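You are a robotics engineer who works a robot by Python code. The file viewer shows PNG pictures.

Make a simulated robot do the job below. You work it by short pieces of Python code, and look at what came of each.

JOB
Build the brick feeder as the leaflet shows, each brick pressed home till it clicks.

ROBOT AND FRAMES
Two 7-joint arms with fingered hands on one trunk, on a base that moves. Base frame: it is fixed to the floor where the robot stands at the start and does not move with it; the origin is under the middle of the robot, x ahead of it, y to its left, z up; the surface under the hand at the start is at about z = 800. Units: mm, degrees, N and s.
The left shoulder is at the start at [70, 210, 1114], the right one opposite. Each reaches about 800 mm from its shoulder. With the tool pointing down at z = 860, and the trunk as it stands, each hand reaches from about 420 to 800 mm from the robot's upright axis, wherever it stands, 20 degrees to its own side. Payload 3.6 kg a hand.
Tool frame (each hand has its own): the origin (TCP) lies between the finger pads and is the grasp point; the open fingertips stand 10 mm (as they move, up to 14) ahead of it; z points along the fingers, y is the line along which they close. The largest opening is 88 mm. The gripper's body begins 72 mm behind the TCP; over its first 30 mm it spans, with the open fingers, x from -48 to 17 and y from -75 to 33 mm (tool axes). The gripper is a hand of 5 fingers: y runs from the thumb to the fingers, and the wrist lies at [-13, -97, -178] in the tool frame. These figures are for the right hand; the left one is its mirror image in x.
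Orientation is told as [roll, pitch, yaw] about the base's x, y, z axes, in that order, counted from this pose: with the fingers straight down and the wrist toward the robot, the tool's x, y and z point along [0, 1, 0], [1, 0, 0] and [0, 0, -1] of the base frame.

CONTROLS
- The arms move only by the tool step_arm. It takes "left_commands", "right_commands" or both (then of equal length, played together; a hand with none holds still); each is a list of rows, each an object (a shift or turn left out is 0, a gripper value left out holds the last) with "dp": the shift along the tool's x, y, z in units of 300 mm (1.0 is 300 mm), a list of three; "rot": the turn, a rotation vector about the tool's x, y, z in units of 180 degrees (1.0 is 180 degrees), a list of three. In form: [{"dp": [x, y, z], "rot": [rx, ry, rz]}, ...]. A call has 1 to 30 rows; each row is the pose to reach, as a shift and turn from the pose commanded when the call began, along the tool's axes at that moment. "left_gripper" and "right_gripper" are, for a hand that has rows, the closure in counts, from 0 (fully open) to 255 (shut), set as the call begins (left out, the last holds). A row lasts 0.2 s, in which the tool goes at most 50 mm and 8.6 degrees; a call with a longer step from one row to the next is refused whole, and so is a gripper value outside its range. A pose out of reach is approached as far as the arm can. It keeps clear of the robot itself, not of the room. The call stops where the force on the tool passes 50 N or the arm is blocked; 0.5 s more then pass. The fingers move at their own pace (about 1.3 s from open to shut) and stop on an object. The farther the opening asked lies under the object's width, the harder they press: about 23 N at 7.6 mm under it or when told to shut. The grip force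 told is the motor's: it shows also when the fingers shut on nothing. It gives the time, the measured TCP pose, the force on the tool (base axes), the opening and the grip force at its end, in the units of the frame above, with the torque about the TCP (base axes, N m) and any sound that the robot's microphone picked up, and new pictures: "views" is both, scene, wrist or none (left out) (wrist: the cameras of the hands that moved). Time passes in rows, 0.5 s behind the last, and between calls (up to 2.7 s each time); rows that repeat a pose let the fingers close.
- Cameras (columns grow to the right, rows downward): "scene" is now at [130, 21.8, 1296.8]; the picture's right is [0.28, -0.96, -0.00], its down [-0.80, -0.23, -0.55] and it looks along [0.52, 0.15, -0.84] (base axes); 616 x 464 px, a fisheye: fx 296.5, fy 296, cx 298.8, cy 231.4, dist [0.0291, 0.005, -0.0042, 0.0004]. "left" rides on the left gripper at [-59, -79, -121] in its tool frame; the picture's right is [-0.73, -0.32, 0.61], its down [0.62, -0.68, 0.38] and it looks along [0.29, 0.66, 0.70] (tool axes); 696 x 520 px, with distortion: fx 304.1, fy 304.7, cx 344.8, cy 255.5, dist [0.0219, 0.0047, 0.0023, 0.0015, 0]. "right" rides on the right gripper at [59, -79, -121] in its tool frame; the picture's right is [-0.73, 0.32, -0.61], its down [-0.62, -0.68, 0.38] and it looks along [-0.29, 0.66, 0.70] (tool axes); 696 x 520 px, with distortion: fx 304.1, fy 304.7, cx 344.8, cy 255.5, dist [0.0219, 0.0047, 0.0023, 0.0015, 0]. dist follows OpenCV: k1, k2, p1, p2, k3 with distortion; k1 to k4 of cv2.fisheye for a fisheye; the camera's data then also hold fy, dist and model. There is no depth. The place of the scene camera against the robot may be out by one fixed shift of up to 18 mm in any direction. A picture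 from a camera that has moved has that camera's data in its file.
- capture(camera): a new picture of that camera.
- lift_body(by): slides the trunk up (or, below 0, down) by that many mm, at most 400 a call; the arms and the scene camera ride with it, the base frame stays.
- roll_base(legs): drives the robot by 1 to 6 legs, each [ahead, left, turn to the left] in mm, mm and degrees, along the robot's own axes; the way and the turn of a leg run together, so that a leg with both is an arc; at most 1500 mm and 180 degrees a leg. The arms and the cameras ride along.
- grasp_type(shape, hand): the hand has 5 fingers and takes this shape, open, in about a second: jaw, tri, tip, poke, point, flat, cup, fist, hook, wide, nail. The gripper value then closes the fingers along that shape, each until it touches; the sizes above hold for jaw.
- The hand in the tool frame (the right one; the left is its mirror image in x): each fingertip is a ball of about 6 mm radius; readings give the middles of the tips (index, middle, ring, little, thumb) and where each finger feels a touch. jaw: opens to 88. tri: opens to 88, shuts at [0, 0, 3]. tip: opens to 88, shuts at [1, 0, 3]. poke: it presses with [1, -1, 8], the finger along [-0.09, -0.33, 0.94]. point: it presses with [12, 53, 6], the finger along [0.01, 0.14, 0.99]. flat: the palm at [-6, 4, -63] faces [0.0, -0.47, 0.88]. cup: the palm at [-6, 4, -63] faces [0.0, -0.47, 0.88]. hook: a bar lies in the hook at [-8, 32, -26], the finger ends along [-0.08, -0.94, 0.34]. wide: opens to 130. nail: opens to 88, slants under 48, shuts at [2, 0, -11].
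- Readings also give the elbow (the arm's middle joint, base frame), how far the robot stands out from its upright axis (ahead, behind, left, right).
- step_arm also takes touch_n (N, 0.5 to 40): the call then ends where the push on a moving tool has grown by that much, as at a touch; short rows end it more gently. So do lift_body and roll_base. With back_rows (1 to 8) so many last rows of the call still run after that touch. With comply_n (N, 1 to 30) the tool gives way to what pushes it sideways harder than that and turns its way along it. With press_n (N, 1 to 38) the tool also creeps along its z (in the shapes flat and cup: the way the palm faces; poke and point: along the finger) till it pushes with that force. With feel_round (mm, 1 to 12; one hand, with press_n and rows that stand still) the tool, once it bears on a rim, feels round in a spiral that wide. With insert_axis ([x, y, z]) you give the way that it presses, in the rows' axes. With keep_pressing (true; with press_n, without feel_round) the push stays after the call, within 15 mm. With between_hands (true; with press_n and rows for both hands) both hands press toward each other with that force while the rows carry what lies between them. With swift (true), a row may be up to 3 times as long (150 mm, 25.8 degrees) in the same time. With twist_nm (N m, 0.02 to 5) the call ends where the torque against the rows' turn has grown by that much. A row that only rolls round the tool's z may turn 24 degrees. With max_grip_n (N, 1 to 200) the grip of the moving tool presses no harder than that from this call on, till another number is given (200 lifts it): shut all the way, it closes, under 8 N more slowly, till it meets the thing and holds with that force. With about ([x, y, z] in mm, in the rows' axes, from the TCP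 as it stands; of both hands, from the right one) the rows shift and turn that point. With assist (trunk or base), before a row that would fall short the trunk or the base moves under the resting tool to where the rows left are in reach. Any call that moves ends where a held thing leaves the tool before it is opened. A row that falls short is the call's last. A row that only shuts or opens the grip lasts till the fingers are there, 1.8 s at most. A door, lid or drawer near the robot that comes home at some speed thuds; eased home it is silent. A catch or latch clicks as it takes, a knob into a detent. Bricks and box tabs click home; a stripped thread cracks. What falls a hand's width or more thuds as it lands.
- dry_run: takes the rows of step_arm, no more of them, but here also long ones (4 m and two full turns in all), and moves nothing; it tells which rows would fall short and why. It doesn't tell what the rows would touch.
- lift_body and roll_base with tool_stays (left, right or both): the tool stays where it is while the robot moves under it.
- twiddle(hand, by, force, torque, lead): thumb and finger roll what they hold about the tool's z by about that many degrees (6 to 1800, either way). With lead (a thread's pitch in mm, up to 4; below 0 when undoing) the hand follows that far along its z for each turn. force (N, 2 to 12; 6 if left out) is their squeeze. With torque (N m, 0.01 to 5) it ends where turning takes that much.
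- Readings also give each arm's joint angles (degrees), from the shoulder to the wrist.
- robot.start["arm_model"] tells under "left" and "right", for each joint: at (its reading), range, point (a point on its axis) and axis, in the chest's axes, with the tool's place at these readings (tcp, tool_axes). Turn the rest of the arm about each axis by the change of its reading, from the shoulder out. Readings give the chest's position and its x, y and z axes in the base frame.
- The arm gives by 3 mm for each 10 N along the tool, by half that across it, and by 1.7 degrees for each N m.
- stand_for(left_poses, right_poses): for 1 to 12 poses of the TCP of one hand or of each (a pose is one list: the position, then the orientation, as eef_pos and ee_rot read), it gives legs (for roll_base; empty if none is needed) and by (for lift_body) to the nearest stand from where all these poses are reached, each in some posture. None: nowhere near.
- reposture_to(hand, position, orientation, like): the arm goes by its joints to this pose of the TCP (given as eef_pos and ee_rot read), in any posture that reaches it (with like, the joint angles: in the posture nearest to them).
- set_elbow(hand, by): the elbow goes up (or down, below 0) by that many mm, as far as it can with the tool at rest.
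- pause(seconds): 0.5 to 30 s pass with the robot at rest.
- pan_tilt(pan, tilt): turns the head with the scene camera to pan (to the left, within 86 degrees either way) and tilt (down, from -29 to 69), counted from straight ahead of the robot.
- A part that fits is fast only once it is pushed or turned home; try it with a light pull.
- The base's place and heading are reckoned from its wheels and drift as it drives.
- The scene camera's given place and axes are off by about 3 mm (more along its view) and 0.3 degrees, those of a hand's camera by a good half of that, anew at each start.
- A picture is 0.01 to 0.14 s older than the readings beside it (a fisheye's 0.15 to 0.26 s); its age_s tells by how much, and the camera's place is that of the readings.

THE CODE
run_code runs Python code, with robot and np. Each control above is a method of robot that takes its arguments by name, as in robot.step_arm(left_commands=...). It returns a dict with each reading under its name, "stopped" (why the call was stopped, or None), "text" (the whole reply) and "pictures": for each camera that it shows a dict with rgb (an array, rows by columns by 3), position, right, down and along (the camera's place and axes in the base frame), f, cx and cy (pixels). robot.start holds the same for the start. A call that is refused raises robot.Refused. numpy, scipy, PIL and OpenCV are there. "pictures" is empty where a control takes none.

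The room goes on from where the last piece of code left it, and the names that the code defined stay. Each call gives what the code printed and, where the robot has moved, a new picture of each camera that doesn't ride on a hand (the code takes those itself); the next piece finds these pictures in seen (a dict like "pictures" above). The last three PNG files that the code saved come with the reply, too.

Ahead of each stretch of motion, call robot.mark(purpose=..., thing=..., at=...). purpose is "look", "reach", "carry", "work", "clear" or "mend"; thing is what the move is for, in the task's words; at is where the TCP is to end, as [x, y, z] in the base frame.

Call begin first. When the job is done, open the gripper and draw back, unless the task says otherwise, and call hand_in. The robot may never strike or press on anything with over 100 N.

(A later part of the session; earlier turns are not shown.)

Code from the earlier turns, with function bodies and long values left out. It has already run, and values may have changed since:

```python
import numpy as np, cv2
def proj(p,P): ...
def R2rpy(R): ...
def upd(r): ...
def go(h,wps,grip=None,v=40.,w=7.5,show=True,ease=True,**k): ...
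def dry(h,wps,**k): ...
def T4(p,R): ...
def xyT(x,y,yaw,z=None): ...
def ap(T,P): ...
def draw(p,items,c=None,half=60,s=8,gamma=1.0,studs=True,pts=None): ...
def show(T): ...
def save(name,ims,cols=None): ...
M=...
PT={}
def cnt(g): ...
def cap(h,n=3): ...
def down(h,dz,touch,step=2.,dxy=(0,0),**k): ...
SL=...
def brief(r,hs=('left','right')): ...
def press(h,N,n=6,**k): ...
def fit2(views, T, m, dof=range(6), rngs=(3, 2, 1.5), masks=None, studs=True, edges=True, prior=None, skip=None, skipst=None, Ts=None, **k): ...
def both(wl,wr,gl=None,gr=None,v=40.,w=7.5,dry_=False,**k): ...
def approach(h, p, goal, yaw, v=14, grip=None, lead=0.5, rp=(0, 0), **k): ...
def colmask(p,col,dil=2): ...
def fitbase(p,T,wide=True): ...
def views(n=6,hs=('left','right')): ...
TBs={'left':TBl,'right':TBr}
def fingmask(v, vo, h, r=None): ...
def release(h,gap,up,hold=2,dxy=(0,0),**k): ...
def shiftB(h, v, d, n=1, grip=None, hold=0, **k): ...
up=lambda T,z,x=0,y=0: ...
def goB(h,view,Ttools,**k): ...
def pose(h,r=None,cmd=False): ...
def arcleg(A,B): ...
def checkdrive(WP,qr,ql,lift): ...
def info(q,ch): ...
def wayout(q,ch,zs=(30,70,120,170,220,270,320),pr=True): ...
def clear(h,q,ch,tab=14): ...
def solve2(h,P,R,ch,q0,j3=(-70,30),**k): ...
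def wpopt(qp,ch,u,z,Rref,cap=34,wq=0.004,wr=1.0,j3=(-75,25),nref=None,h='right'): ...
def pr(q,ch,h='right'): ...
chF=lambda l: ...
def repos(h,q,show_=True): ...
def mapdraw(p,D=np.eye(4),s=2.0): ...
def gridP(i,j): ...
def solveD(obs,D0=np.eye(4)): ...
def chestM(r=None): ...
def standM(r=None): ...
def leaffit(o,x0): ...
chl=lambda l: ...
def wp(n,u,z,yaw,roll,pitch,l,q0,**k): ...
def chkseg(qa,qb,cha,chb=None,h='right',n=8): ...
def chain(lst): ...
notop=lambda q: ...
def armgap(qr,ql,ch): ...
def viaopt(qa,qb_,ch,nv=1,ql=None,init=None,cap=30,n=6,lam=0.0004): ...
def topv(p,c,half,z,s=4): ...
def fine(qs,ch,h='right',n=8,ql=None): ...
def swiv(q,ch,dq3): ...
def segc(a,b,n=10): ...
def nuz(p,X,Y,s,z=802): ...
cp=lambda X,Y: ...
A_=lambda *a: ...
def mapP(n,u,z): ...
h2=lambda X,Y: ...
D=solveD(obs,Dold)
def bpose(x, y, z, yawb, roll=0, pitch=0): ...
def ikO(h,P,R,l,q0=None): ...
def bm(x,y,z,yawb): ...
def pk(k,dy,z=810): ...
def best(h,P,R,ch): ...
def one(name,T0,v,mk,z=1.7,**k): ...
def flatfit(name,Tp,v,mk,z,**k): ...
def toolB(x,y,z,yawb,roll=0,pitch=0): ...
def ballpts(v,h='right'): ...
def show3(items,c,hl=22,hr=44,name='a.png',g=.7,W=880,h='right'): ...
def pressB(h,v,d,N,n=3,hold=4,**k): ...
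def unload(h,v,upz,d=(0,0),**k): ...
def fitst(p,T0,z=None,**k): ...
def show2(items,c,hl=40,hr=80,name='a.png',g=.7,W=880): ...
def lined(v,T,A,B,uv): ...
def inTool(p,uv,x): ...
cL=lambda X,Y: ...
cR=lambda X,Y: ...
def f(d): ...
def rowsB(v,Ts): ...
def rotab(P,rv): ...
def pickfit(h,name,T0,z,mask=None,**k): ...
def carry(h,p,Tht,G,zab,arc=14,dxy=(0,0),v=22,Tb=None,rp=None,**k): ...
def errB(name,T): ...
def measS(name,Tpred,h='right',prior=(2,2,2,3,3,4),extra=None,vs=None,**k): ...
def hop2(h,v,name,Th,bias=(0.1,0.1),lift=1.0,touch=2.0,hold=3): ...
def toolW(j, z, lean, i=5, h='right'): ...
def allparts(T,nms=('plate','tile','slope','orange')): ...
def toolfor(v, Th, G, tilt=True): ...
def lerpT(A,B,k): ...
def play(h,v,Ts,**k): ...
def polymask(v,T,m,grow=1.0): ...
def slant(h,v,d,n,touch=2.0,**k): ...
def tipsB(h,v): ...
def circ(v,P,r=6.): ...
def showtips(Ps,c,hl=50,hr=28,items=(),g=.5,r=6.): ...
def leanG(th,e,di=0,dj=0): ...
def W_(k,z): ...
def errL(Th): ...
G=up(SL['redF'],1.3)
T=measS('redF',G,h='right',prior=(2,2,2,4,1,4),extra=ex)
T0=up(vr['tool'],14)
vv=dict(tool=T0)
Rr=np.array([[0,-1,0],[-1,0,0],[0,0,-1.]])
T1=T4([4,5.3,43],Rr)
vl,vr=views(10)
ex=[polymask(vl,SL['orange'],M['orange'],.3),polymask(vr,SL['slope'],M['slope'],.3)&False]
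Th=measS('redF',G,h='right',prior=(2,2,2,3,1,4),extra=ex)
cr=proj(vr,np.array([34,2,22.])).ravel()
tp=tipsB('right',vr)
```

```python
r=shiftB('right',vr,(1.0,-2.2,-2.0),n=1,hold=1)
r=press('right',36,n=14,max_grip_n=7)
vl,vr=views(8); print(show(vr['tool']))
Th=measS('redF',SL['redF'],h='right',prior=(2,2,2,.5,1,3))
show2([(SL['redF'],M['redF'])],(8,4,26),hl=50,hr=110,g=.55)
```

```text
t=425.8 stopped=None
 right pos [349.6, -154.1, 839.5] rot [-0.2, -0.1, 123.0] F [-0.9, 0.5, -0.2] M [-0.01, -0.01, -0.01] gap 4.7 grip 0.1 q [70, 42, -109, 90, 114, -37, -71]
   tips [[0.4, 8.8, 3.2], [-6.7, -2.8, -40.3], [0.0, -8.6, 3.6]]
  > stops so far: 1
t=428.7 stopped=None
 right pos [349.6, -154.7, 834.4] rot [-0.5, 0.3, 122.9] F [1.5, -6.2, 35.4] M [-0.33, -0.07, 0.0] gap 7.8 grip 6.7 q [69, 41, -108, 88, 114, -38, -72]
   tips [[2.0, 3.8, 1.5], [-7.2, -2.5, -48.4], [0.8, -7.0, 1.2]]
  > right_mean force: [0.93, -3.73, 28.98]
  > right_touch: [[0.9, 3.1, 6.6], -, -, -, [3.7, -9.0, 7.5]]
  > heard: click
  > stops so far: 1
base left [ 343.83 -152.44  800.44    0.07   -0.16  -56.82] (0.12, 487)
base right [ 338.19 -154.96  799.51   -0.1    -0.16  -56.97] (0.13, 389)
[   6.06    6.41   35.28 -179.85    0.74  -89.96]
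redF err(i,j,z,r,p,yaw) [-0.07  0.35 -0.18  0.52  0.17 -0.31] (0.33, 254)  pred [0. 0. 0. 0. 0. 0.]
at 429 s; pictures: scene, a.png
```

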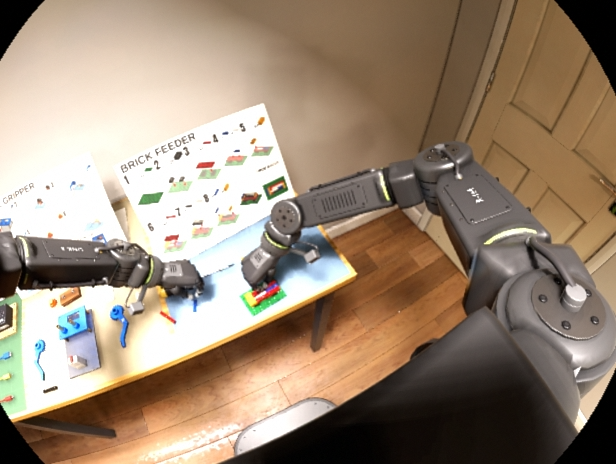

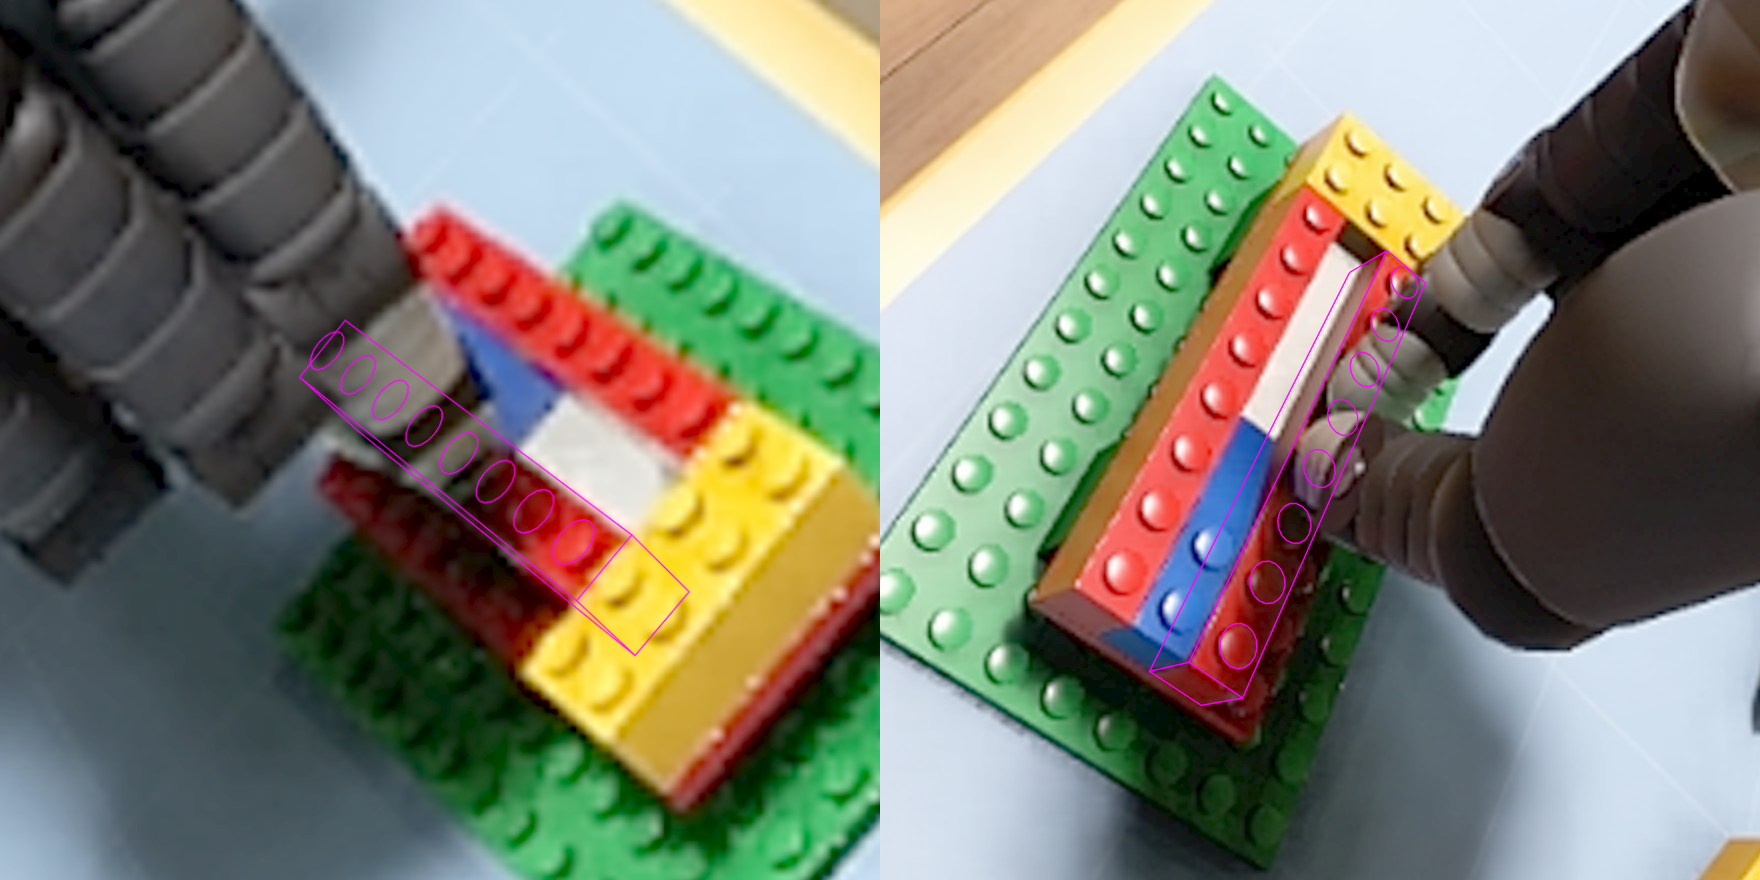

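```python
sc=robot.capture(camera='scene')['pictures']['scene']
T6_=D@PT['black6']; Tw_=D@PT['white']
im=draw(sc,[(T6_,M['black6']),(Tw_,M['white'])],c=np.array([100,340.]),half=100,s=5,gamma=.9,studs=False); save('a.png',[im])
pL,RL=pose('left'); pR,RR=pose('right')
Pobs=ap(TBs['right'],np.array([[135,45,62.]]))[0]; print(Pobs,show(T6_))
wl=[(pL+[-25,20,45],[0,0,-68]),(np.r_[T6_[:2,3]+[50,-70],905],[0,0,-66]),(np.r_[T6_[:2,3],850],[0,0,-66])]
rr=both(wl,[(Pobs,[0,0,122])],dry_=True)
dry('left',wl+[(np.r_[T6_[:2,3],812],[0,0,-66])])
```

```text
[ 449.5  -243.41  861.82] [ 57.24 391.05 800.47   0.     0.   -65.69]
15 every row is in reach
left fingertips at the last pose, as now bent (base frame): [[62.0, 385.0, 849.0], [66.0, 398.0, 891.0], [76.0, 406.0, 899.0], [84.0, 411.0, 904.0], [56.0, 401.0, 850.0]]
right fingertips at the last pose, as now bent (base frame): [[445.0, -241.0, 861.0], [456.0, -241.0, 912.0], [469.0, -236.0, 918.0], [478.0, -231.0, 922.0], [452.0, -250.0, 862.0]]
every row is in reach
left fingertips at the last pose, as now bent (base frame): [[62.0, 385.0, 811.0], [66.0, 398.0, 853.0], [76.0, 406.0, 861.0], [84.0, 411.0, 866.0], [56.0, 401.0, 812.0]]
at 429 s; pictures: scene, a.png
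```

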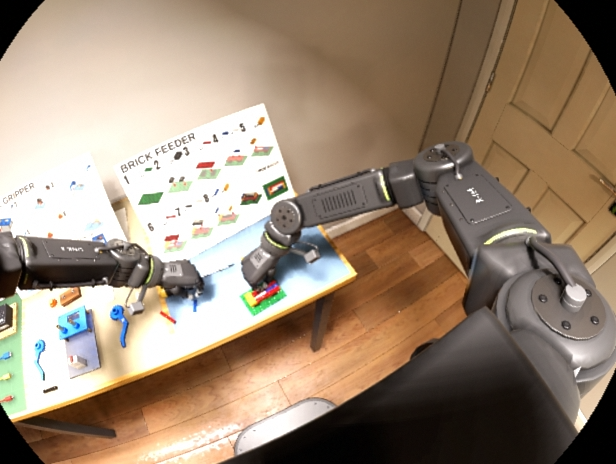

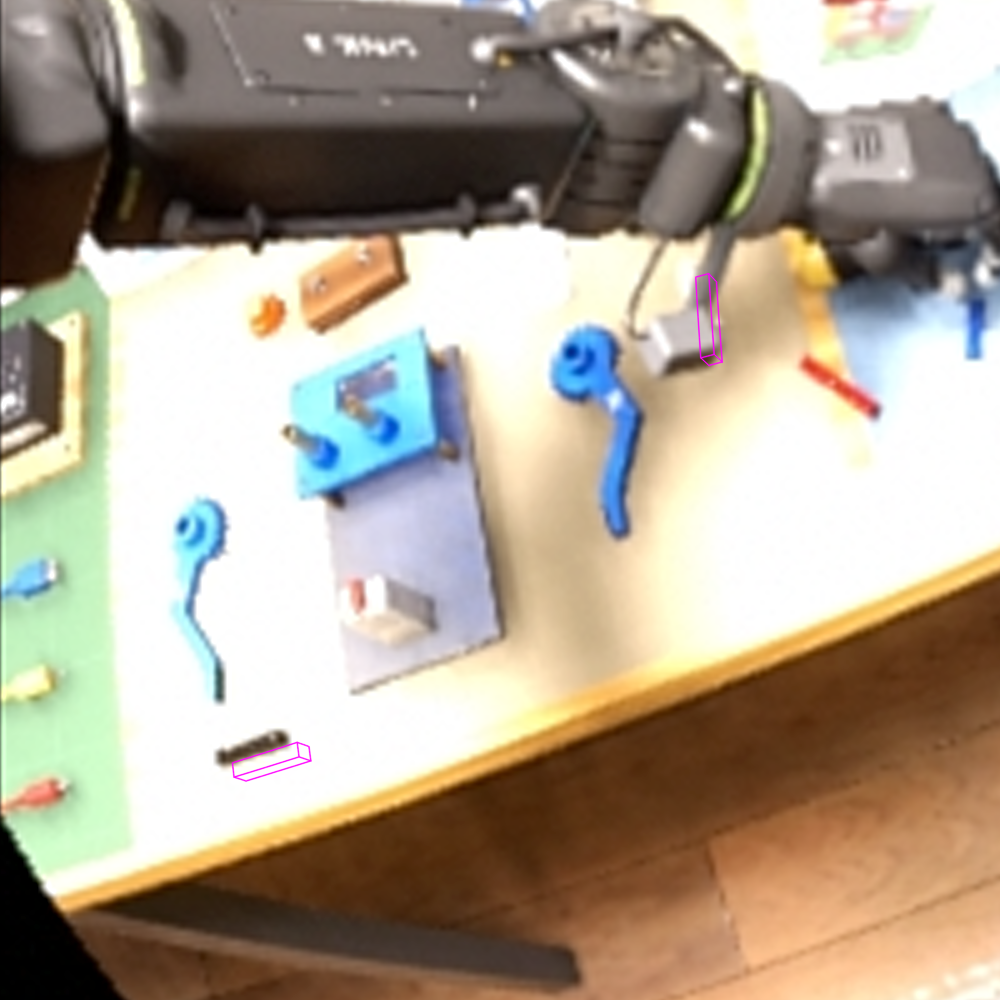

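```python
robot.mark(purpose='clear',thing='second red 1x8 brick',at=[float(x) for x in Pobs])
r=unload('right',vr,upz=20)
robot.mark(purpose='reach',thing='black 1x6 brick',at=[float(T6_[0,3]),float(T6_[1,3]),813.])
pL,RL=pose('left'); pR,RR=pose('right')
wl=[(pL+[-25,20,45],[0,0,-68]),(np.r_[T6_[:2,3]+[35,-50],905],[0,0,-66]),(np.r_[T6_[:2,3],850],[0,0,-66])]
r=both(wl,[(pR+[3,-3,14],RR),(Pobs,[0,0,122])],gl=cnt(64))
p=cap('left',8)
save('b.png',[draw(p,[(T6_,M['black6'])],half=130,s=4,gamma=.7)])
```

```text
t=430.0 stopped=stopped in row 4 (right hand): the held thing left the tool; the commanded pose is now the measured one
 right pos [350.6, -154.1, 844.0] rot [-0.2, -0.1, 123.2] F [-0.2, 0.3, 0.6] M [0.01, 0.01, -0.03] gap 5.8 grip 0.0 q [70, 43, -107, 91, 113, -38, -70]
   tips [[0.2, 9.4, 3.0], [-6.5, -3.3, -40.0], [0.2, -9.4, 2.1]]
  > stops so far: 1
t=434.3 stopped=None
 left pos [56.3, 390.3, 850.8] rot [-0.1, 0.0, -66.3] F [-0.6, 0.2, 0.1] M [0.0, -0.01, -0.02] gap 62.9 grip 0.1 q [69, 61, -118, 42, -25, 75, 46]
   tips [[0.2, 36.9, 3.1], [8.6, -2.5, -38.8], [0.1, -39.1, 2.1]]
 right pos [447.6, -243.1, 861.6] rot [-0.1, -0.1, 122.3] F [-0.5, -0.2, 0.2] M [0.0, 0.01, 0.01] gap 5.9 grip 0.0 q [69, 50, -100, 75, 126, -55, -92]
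   tips [[0.2, 9.4, 3.0], [-6.1, -2.7, -39.2], [0.2, -9.4, 2.1]]
  > stops so far: 1
at 434 s; pictures: scene, b.png
```

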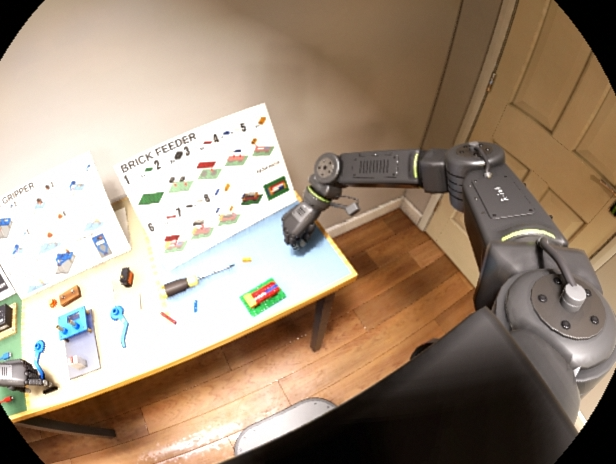

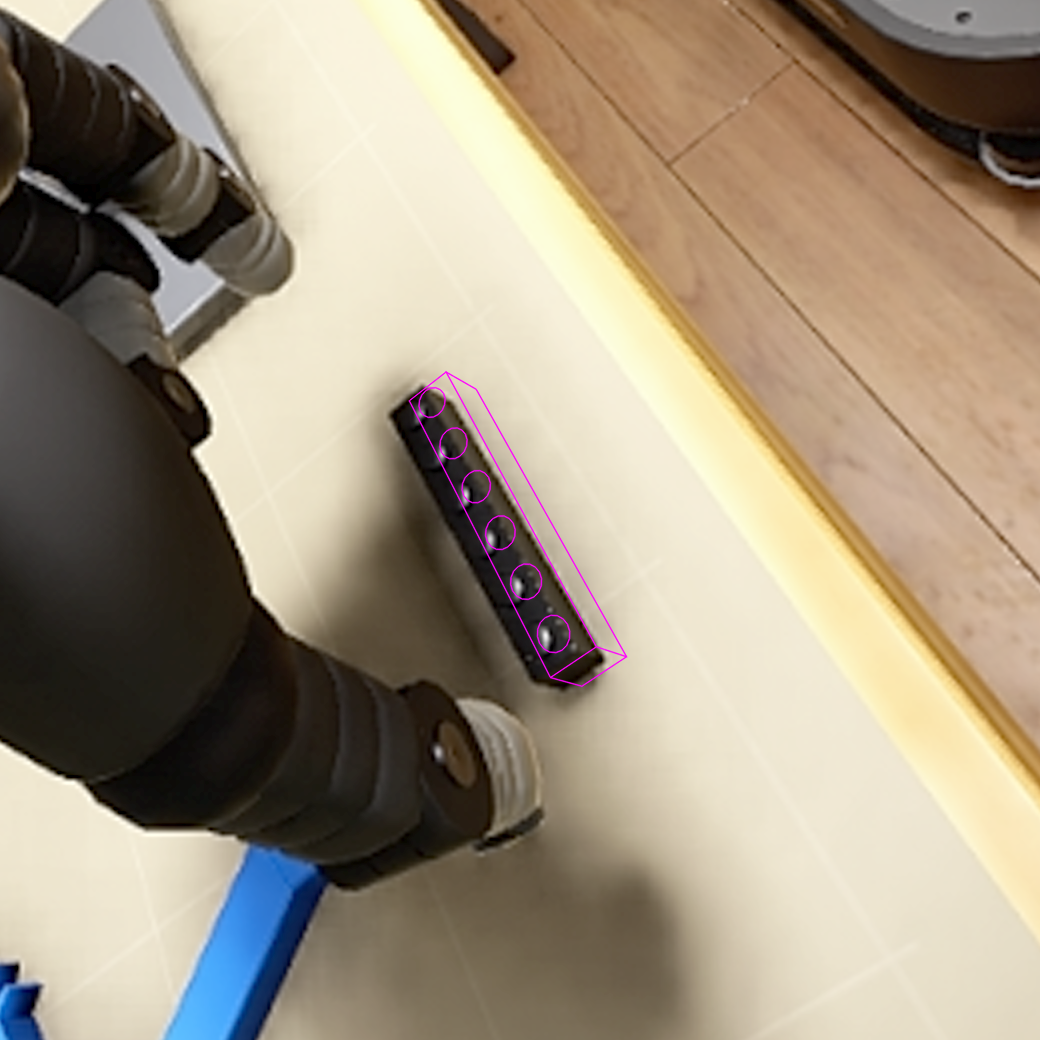

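```python
p,Tp=pickfit('left','black6',T6_@xyT(0,3.5,0,0),800.3)
goal=ap(Tp,np.array([[0.,0.,21.]]))[0]
r=approach('left',p,goal,show(Tp)[5])
p2=cap('left',8)
T,e=fit2([p2],Tp,M['black6'],dof=(0,1,5),rngs=(4,3,2,1.5),masks=[fingmask(p2,p2,'left')]); print(show(T),e,show(np.linalg.inv(T)@p2['tool']))
T6,e=fit2([p2],T,M['black6'],dof=(0,1,2,5),rngs=(2,1.5),masks=[fingmask(p2,p2,'left')]); print(show(T6),e,show(np.linalg.inv(T6)@p2['tool']))
T7,e=fit2([p,p2],T,M['black6'],dof=(0,1,2,5),rngs=(2,1.5),masks=[fingmask(p,p,'left'),fingmask(p2,p2,'left')]); print(show(T7),e,show(np.linalg.inv(T7)@p2['tool']))
save('a.png',[draw(p2,[(T,M['black6'])],half=110,s=4,gamma=.7)])
```

```text
black6 [ 60.89 391.86 800.3    0.     0.   -63.45] (0.14, 120) tool in part [  -0.58   -1.88   48.71 -179.94    0.03   87.19]
t=435.7 stopped=None
 left pos [60.6, 391.3, 820.6] rot [0.2, 0.0, -63.0] F [0.3, 0.4, 0.6] M [-0.01, -0.03, -0.01] gap 62.9 grip 0.0 q [62, 56, -116, 34, -20, 75, 44]
   tips [[0.2, 36.9, 3.1], [8.6, -2.5, -38.8], [0.1, -39.1, 2.1]]
  > stops so far: 1
[ 60.47 389.94 800.3    0.     0.   -58.92] (0.45, 86) [ -0.59   0.07  21.69 179.86  -0.16  85.81]
[ 59.33 390.36 802.15   0.     0.   -58.91] (0.51, 86) [  0.35   0.83  19.84 179.86  -0.16  85.8 ]
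[ 60.51 390.11 800.4    0.     0.   -58.72] (0.52, 184) [ -0.46  -0.04  21.6  179.86  -0.16  85.62]
at 436 s; pictures: scene, a.png
```

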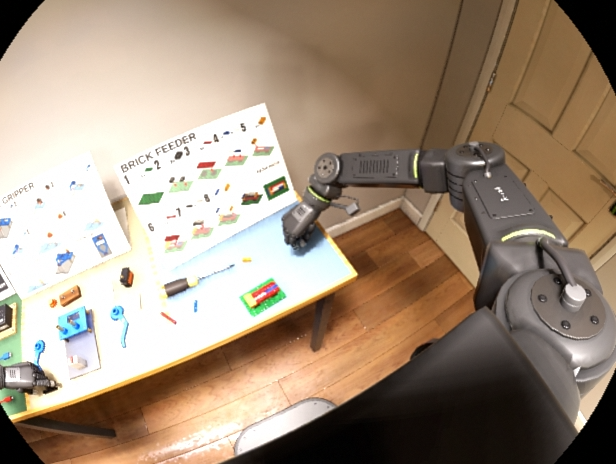

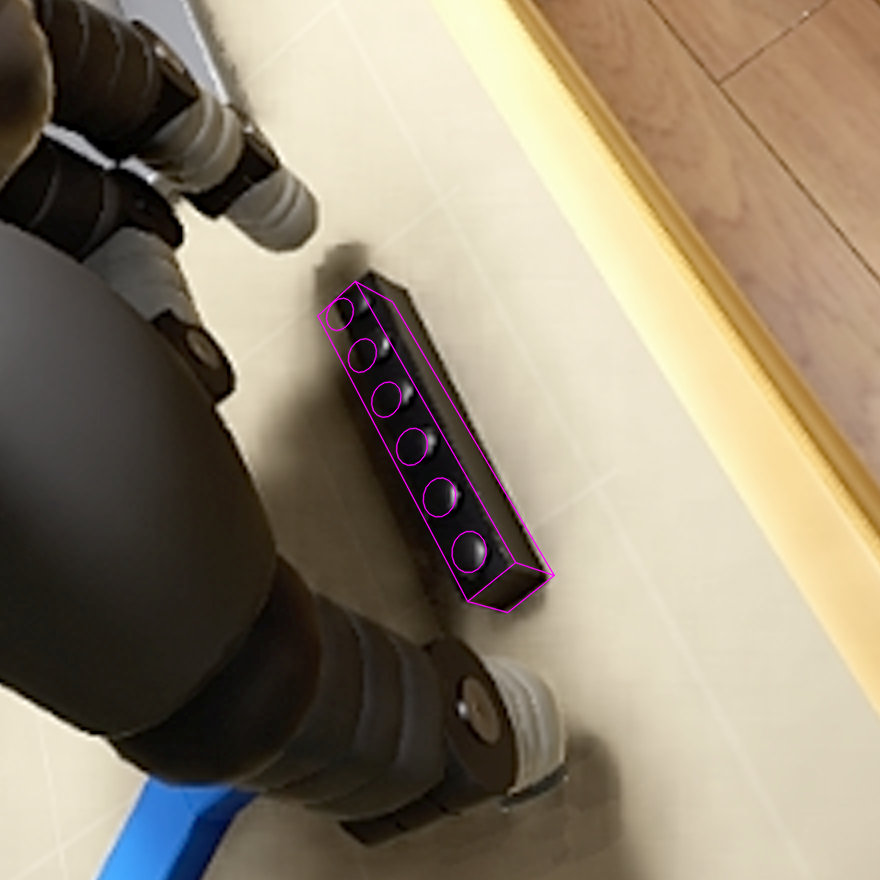

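```python
def multifit(p,T0,m,h,ds=(-2,0,2),dof=(0,1,5),mask=None,**k):
    mk=fingmask(p,p,h); res=[]
    if mask is not None: mk=mk|mask
    for dx in ds:
        for dy in ds:
            T,e=fit2([p],T0@xyT(dx,dy,0,0),m,dof=dof,rngs=(2.5,2,1.5),masks=[mk],**k); res.append((e[1]/(e[0]+.1),T,e))
    res.sort(key=lambda x:-x[0]); T=res[0][1]; print(show(T),res[0][2],'tool in part',show(np.linalg.inv(T)@p['tool'])); return T
T=multifit(p2,Tp,M['black6'],'left')
T6,e=fit2([p2],T,M['black6'],dof=(0,1,2,5),rngs=(1.5,1.5),masks=[fingmask(p2,p2,'left')]); print(show(T6),e,show(np.linalg.inv(T6)@p2['tool']))
save('a.png',[draw(p2,[(T,M['black6'])],half=110,s=4,gamma=.7)])
```

```text
[ 59.37 389.37 800.3    0.     0.   -63.4 ] (0.19, 101) tool in part [ -0.61   1.26  21.69 179.86  -0.16  90.29]
[ 59.63 389.25 799.87   0.     0.   -63.46] (0.19, 100) [ -0.84   1.09  22.12 179.86  -0.16  90.35]
at 436 s; pictures: a.png
```

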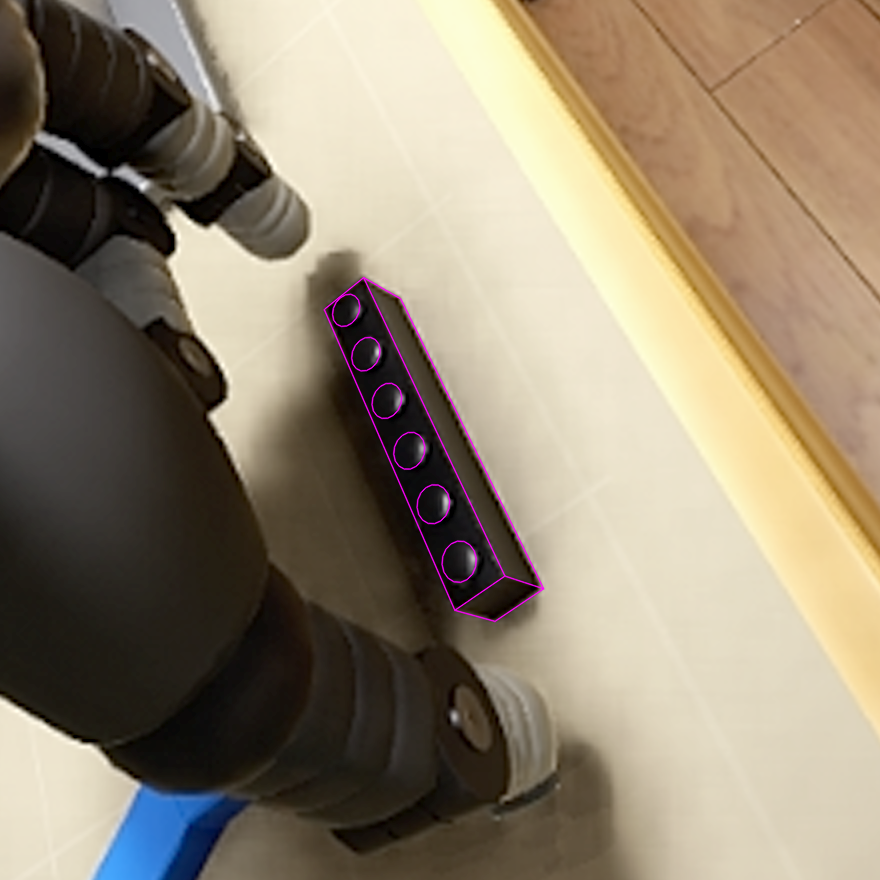

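```python
Tp=T; d=ap(Tp,np.array([[0.8,0.6,12.7]]))[0]-p2['tool'][:3,3]; print(d)
r=down('left',-d[2],2.5,step=3.0,dxy=(d[0],d[1]))
p3=cap('left',6); T=multifit(p3,Tp,M['black6'],'left')
```

```text
[ 0.04 -1.56 -8.99]
t=436.7 stopped=None
 left pos [59.7, 389.4, 814.0] rot [0.1, -0.1, -63.0] F [-0.4, -0.6, -0.1] M [-0.01, -0.02, -0.01] gap 62.9 grip 0.1 q [61, 55, -116, 32, -20, 75, 43]
   tips [[0.2, 36.9, 3.1], [8.6, -2.5, -38.8], [0.1, -39.1, 2.1]]
  > stops so far: 1
[ 60.   389.62 800.3    0.     0.   -63.59] (0.16, 97) tool in part [  1.    -0.26  13.47 179.86  -0.14  90.51]
at 437 s; pictures: scene
```

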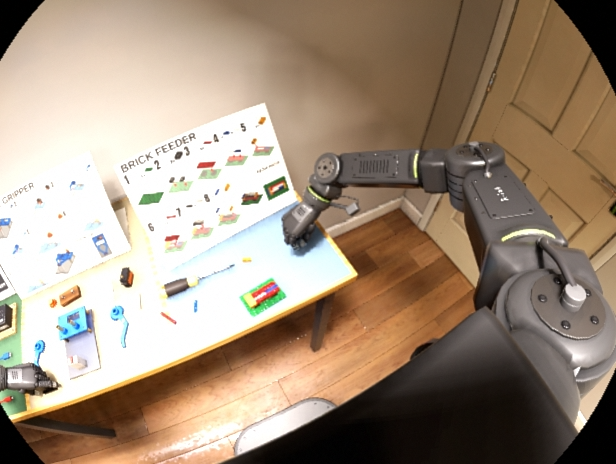

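```python
Tp=T
r=upd(robot.step_arm(left_commands=[{'dp':[0.4/300,0,1.3/300]}]*2)); 
r=upd(robot.step_arm(left_commands=[{'dp':[0,0,0]}],left_gripper=255,max_grip_n=7)); brief(r,('left',))
p3=cap('left',8); Tp=multifit(p3,Tp,M['black6'],'left'); Tht=np.linalg.inv(p3['tool'])@Tp
save('a.png',[draw(p3,[(Tp,M['black6'])],half=110,s=4,gamma=.7)])
prr=cap('right',8); TBs['right']=fitbase(prr,TBs['right'])
```

```text
t=438.9 stopped=None
 left pos [59.0, 389.1, 811.2] rot [0.1, 0.0, -63.1] F [-0.3, 0.0, -0.4] M [0.0, 0.0, 0.0] gap 42.6 grip 6.2 q [60, 54, -115, 30, -19, 76, 42]
   tips [[-0.2, 26.4, 3.1], [8.5, -3.2, -42.7], [-0.1, -29.7, 2.0]]
  > left_mean force: [0.06, 0.02, -0.17]
  > left_touch: [[-0.2, 22.1, 2.7], -, -, -, [-0.3, -25.1, 2.9]]
  > stops so far: 1
[ 59.77 392.17 800.3    0.     0.   -63.58] (0.17, 77) tool in part [  2.58   0.57  11.35 179.91  -0.19  90.47]
base right [ 336.5  -149.91  797.7    -0.03    0.08  -56.47] (0.13, 536)
at 439 s; pictures: scene, a.png
```

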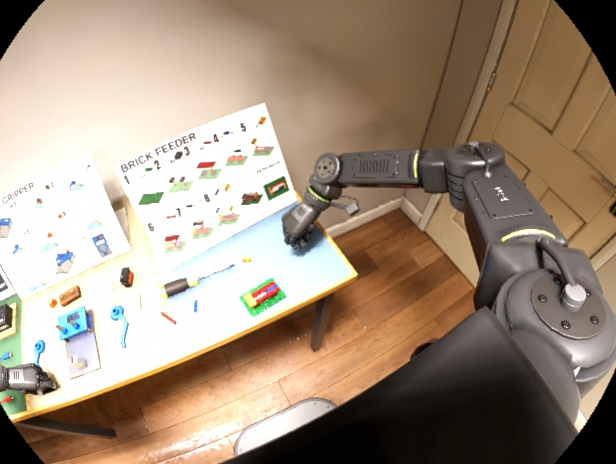

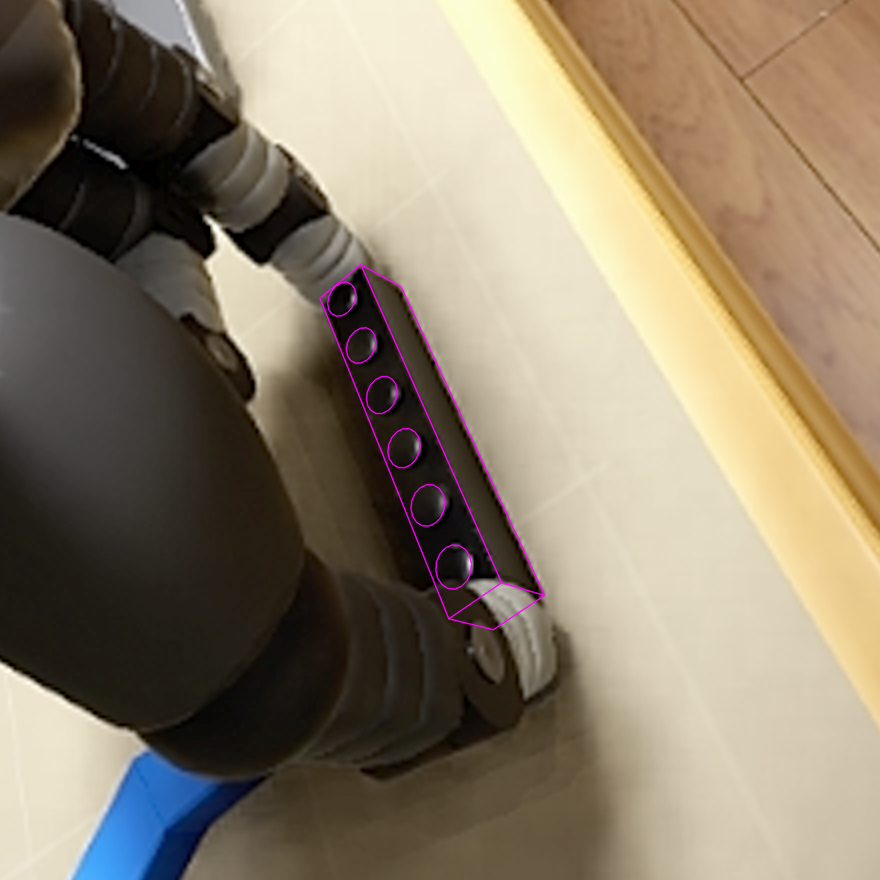

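```python
Tb=TBs['left'].copy(); Tb[:2,3]=[341.5,-152.8]
Tg=Tb@up(SL['black6'],9)@np.linalg.inv(Tht); E=R2rpy(Tg[:3,:3]); Pg=Tg[:3,3]; print(Pg,E)
p0,Ra=pose('left')
def mid(k,z): return (np.r_[(p0+(Pg-p0)*k)[:2],z],[0,0,-63+(E[2]+63)*k])
wps=[mid(0.0,p0[2]+12),mid(.04,872),mid(.15,898),mid(.5,898),mid(.9,868),mid(1,Pg[2]+5),(Pg,[0,0,E[2]])]
dry('left',wps,v=36)
robot.mark(purpose='carry',thing='black 1x6 brick',at=[float(x) for x in Pg-[0,0,8]])
r=go('left',wps,v=36)
vl,vr=views(8)
Th=measS('black6',vl['tool']@Tht,h='left',prior=(2,2,2,4,3,3))
show2([(Th,M['black6'])],Th[:3,3]+[0,0,0],hl=110,hr=55,g=.55)
```

```text
[ 337.6  -167.83  846.41] [  0.26  -0.25 -56.36]
every row is in reach
left fingertips at the last pose, as now bent (base frame): [[352.0, -189.0, 844.0], [342.0, -160.0, 889.0], [351.0, -151.0, 896.0], [358.0, -145.0, 901.0], [321.0, -142.0, 845.0]]
t=444.4 stopped=None
 left pos [338.8, -167.9, 844.8] rot [-0.2, -0.2, -56.6] F [0.1, -0.1, -0.5] M [-0.03, -0.01, 0.02] gap 41.3 grip 6.6 q [57, 12, -92, 83, -116, 41, 170]
   tips [[0.1, 25.8, 3.9], [7.0, -2.1, -49.3], [-0.1, -29.7, 2.0]]
  > left_touch: [[1.3, 21.2, 3.9], -, -, -, [-0.2, -25.1, 3.3]]
  > stops so far: 1
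base left [ 343.23 -149.03  800.      0.03   -0.17  -56.39] (0.11, 419)
base right [ 337.08 -151.25  800.57    0.01    0.01  -56.33] (0.14, 511)
black6 err(i,j,z,r,p,yaw) [ 3.45 -0.87  8.74  0.21 -0.01 -0.98] (0.1, 105)  pred [ 3.53 -1.06  8.96 -0.19  0.13 -0.66]
at 444 s; pictures: scene, a.png
```

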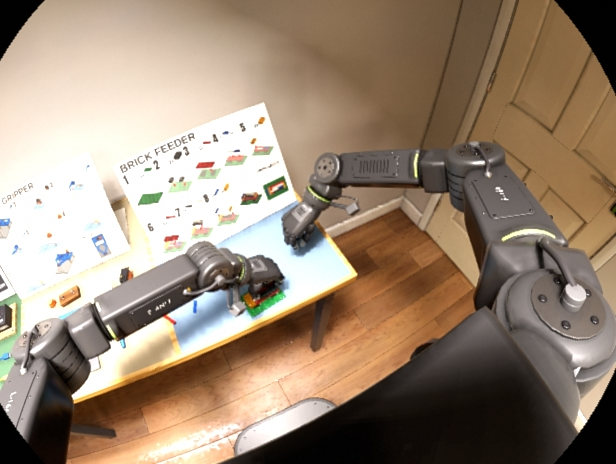

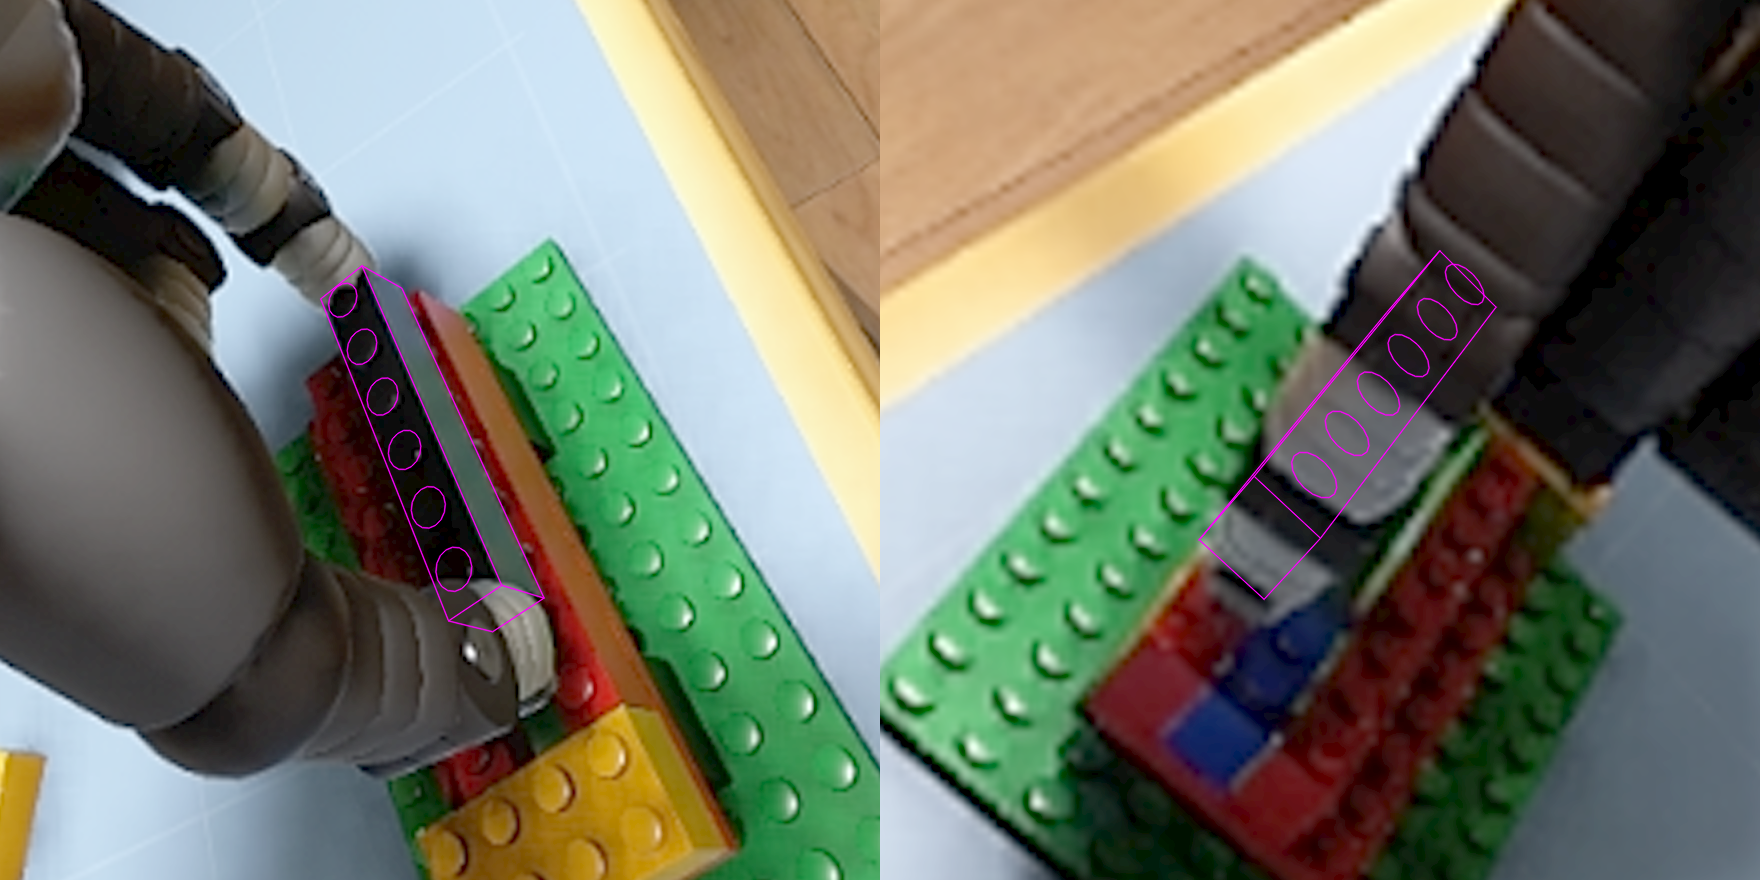

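```python
T0=vl['tool']; Tht=np.linalg.inv(T0)@Th
T1=toolfor(vl,Th,up(SL['black6'],3.8))
r=play('left',vl,[lerpT(T0,T1,k) for k in (.4,.8,1,1,1,1)])
vl,vr=views(8)
Th=measS('black6',vl['tool']@Tht,h='left',prior=(2,2,.3,3,3,3),vs=[vl])
ex=[polymask(vl,Th,M['black6'],.5)|polymask(vl,SL['orange'],M['orange'],.3)]
Tn=measS('redN',SL['redN'],h='left',prior=(2,2,.05,.1,.1,.1),vs=[vl],extra=ex)
To=measS('orange',SL['orange'],h='left',prior=(2,2,.05,.1,.1,.1),vs=[vl])
show2([(Th,M['black6'])],Th[:3,3]+[0,0,0],hl=110,hr=55,g=.55)
```

```text
t=445.7 stopped=None
 left pos [336.9, -164.1, 842.3] rot [-0.2, 0.0, -55.6] F [-1.0, -0.4, -0.9] M [0.0, 0.03, -0.02] gap 41.3 grip 7.3 q [54, 12, -88, 83, -118, 44, 169]
   tips [[0.1, 25.8, 3.9], [7.0, -2.1, -49.3], [-0.1, -29.7, 2.0]]
  > left_mean force: [0.05, -0.08, -0.03]
  > left_touch: [[-0.3, 22.2, 4.2], -, -, -, [-0.1, -24.7, 3.2]]
  > stops so far: 1
base left [ 342.49 -150.35  799.69   -0.04   -0.18  -56.54] (0.12, 416)
base right [ 337.06 -151.31  800.6     0.01    0.02  -56.33] (0.14, 528)
black6 err(i,j,z,r,p,yaw) [-1.1   0.    4.74 -0.03 -0.02 -0.05] (0.08, 108)  pred [-0.96  0.    4.77  0.11  0.15  0.05]
redN err(i,j,z,r,p,yaw) [ 0.01  0.17  0.   -0.03  0.01 -0.04] (0.4, 104)  pred [0. 0. 0. 0. 0. 0.]
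orange err(i,j,z,r,p,yaw) [-0.07  0.01  0.    0.02  0.01 -0.01] (0.18, 135)  pred [0. 0. 0. 0. 0. 0.]
at 446 s; pictures: scene, a.png
```

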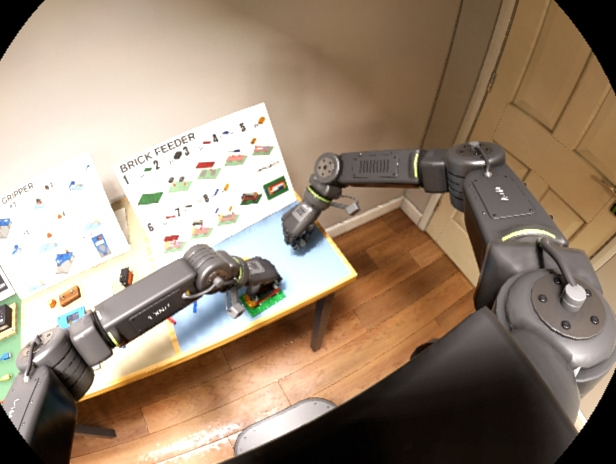

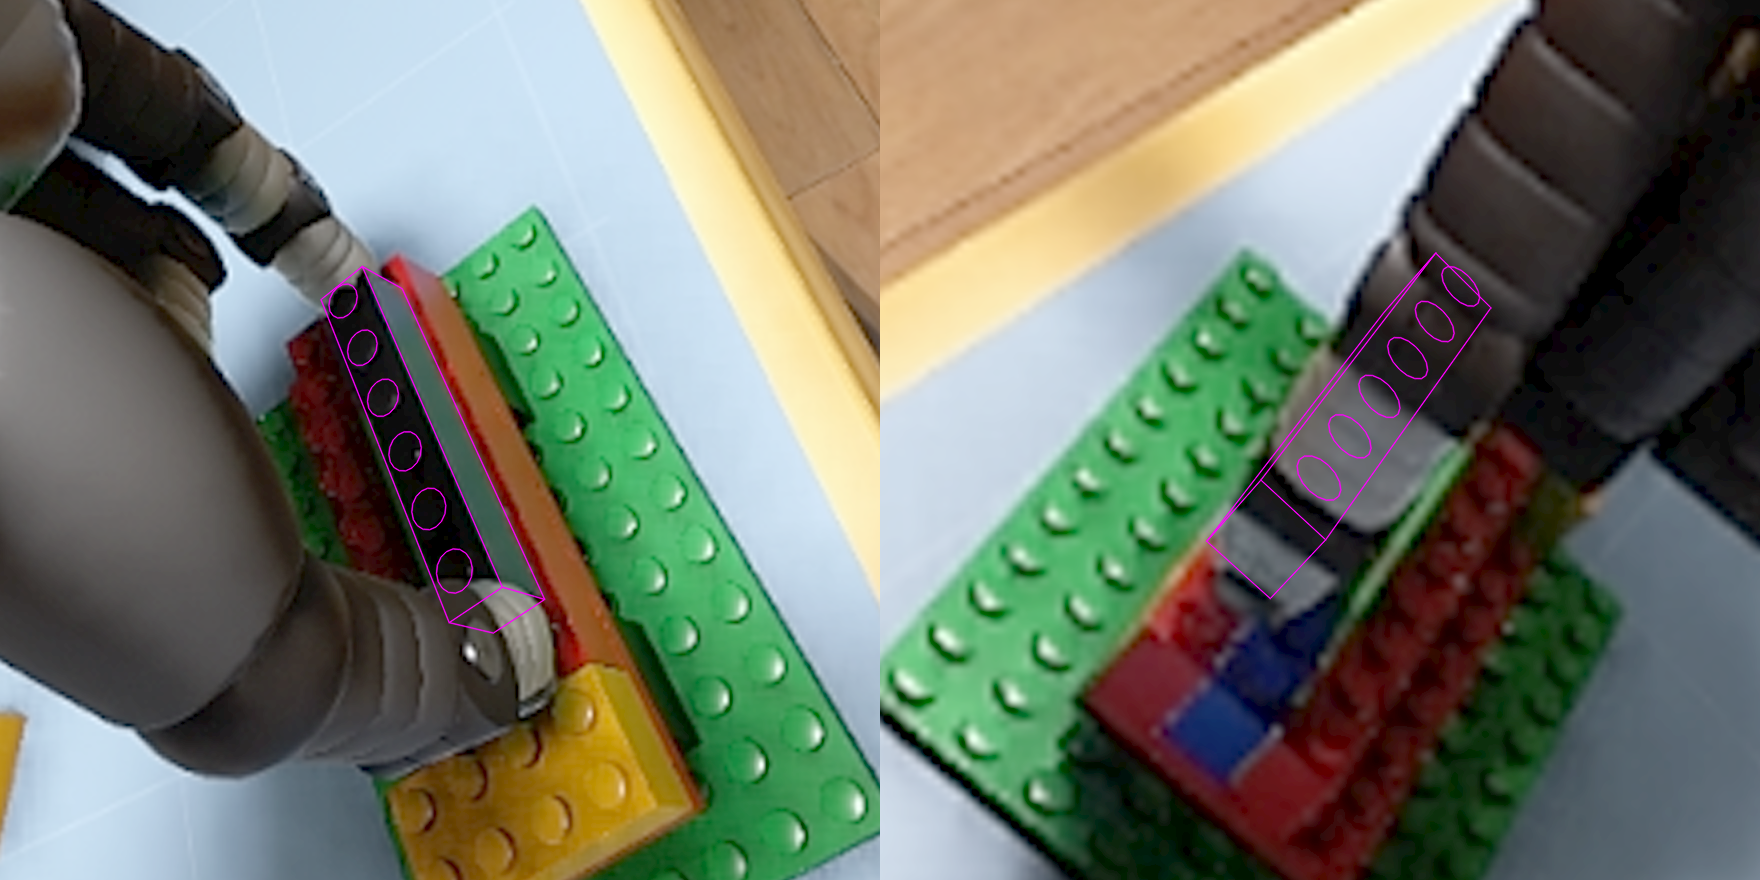

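```python
Tht=np.linalg.inv(vl['tool'])@Th
def corrdown(h,v,d,z1,z2,touch=2.0,step=.6,hold=2):
    Rt=v['tool'][:3,:3].T; pts=[(d[0],d[1],-z1)]*(1+hold); n=int(np.ceil((z2-z1)/step)); pts+=[(d[0],d[1],-z1-(z2-z1)*(i+1)/n) for i in range(n)]
    r=upd(robot.step_arm(**{h+'_commands':[{'dp':[float(x) for x in Rt@np.array(p)/300]} for p in pts]},touch_n=touch)); brief(r,(h,)); return r
r=corrdown('left',vl,(0.9,0.05),1.2,5.5)
vl,vr=views(8)
Th=measS('black6',vl['tool']@Tht,h='left',prior=(2,2,.3,3,3,3),vs=[vl])
show2([(Th,M['black6'])],Th[:3,3]+[0,0,0],hl=110,hr=55,g=.55)
```

```text
t=448.1 stopped=None
 left pos [335.5, -163.9, 837.4] rot [-0.2, 0.0, -55.6] F [-0.2, -0.5, 0.9] M [0.0, 0.0, 0.01] gap 41.3 grip 7.0 q [53, 12, -89, 82, -118, 43, 169]
   tips [[0.1, 25.8, 3.9], [7.0, -2.1, -49.3], [-1.4, -29.3, 2.9]]
  > left_touch: [[-0.4, 21.9, 3.8], -, -, -, [-0.7, -24.9, 3.1]]
  > stops so far: 1
base left [ 342.02 -149.48  799.98   -0.06   -0.18  -56.38] (0.12, 417)
base right [ 337.05 -151.31  800.58    0.      0.03  -56.33] (0.15, 535)
black6 err(i,j,z,r,p,yaw) [-0.31 -0.69  1.31  0.57 -0.31  1.17] (0.09, 98)  pred [-0.5  -0.4   1.32 -0.07 -0.11 -0.08]
at 448 s; pictures: scene, a.png
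```

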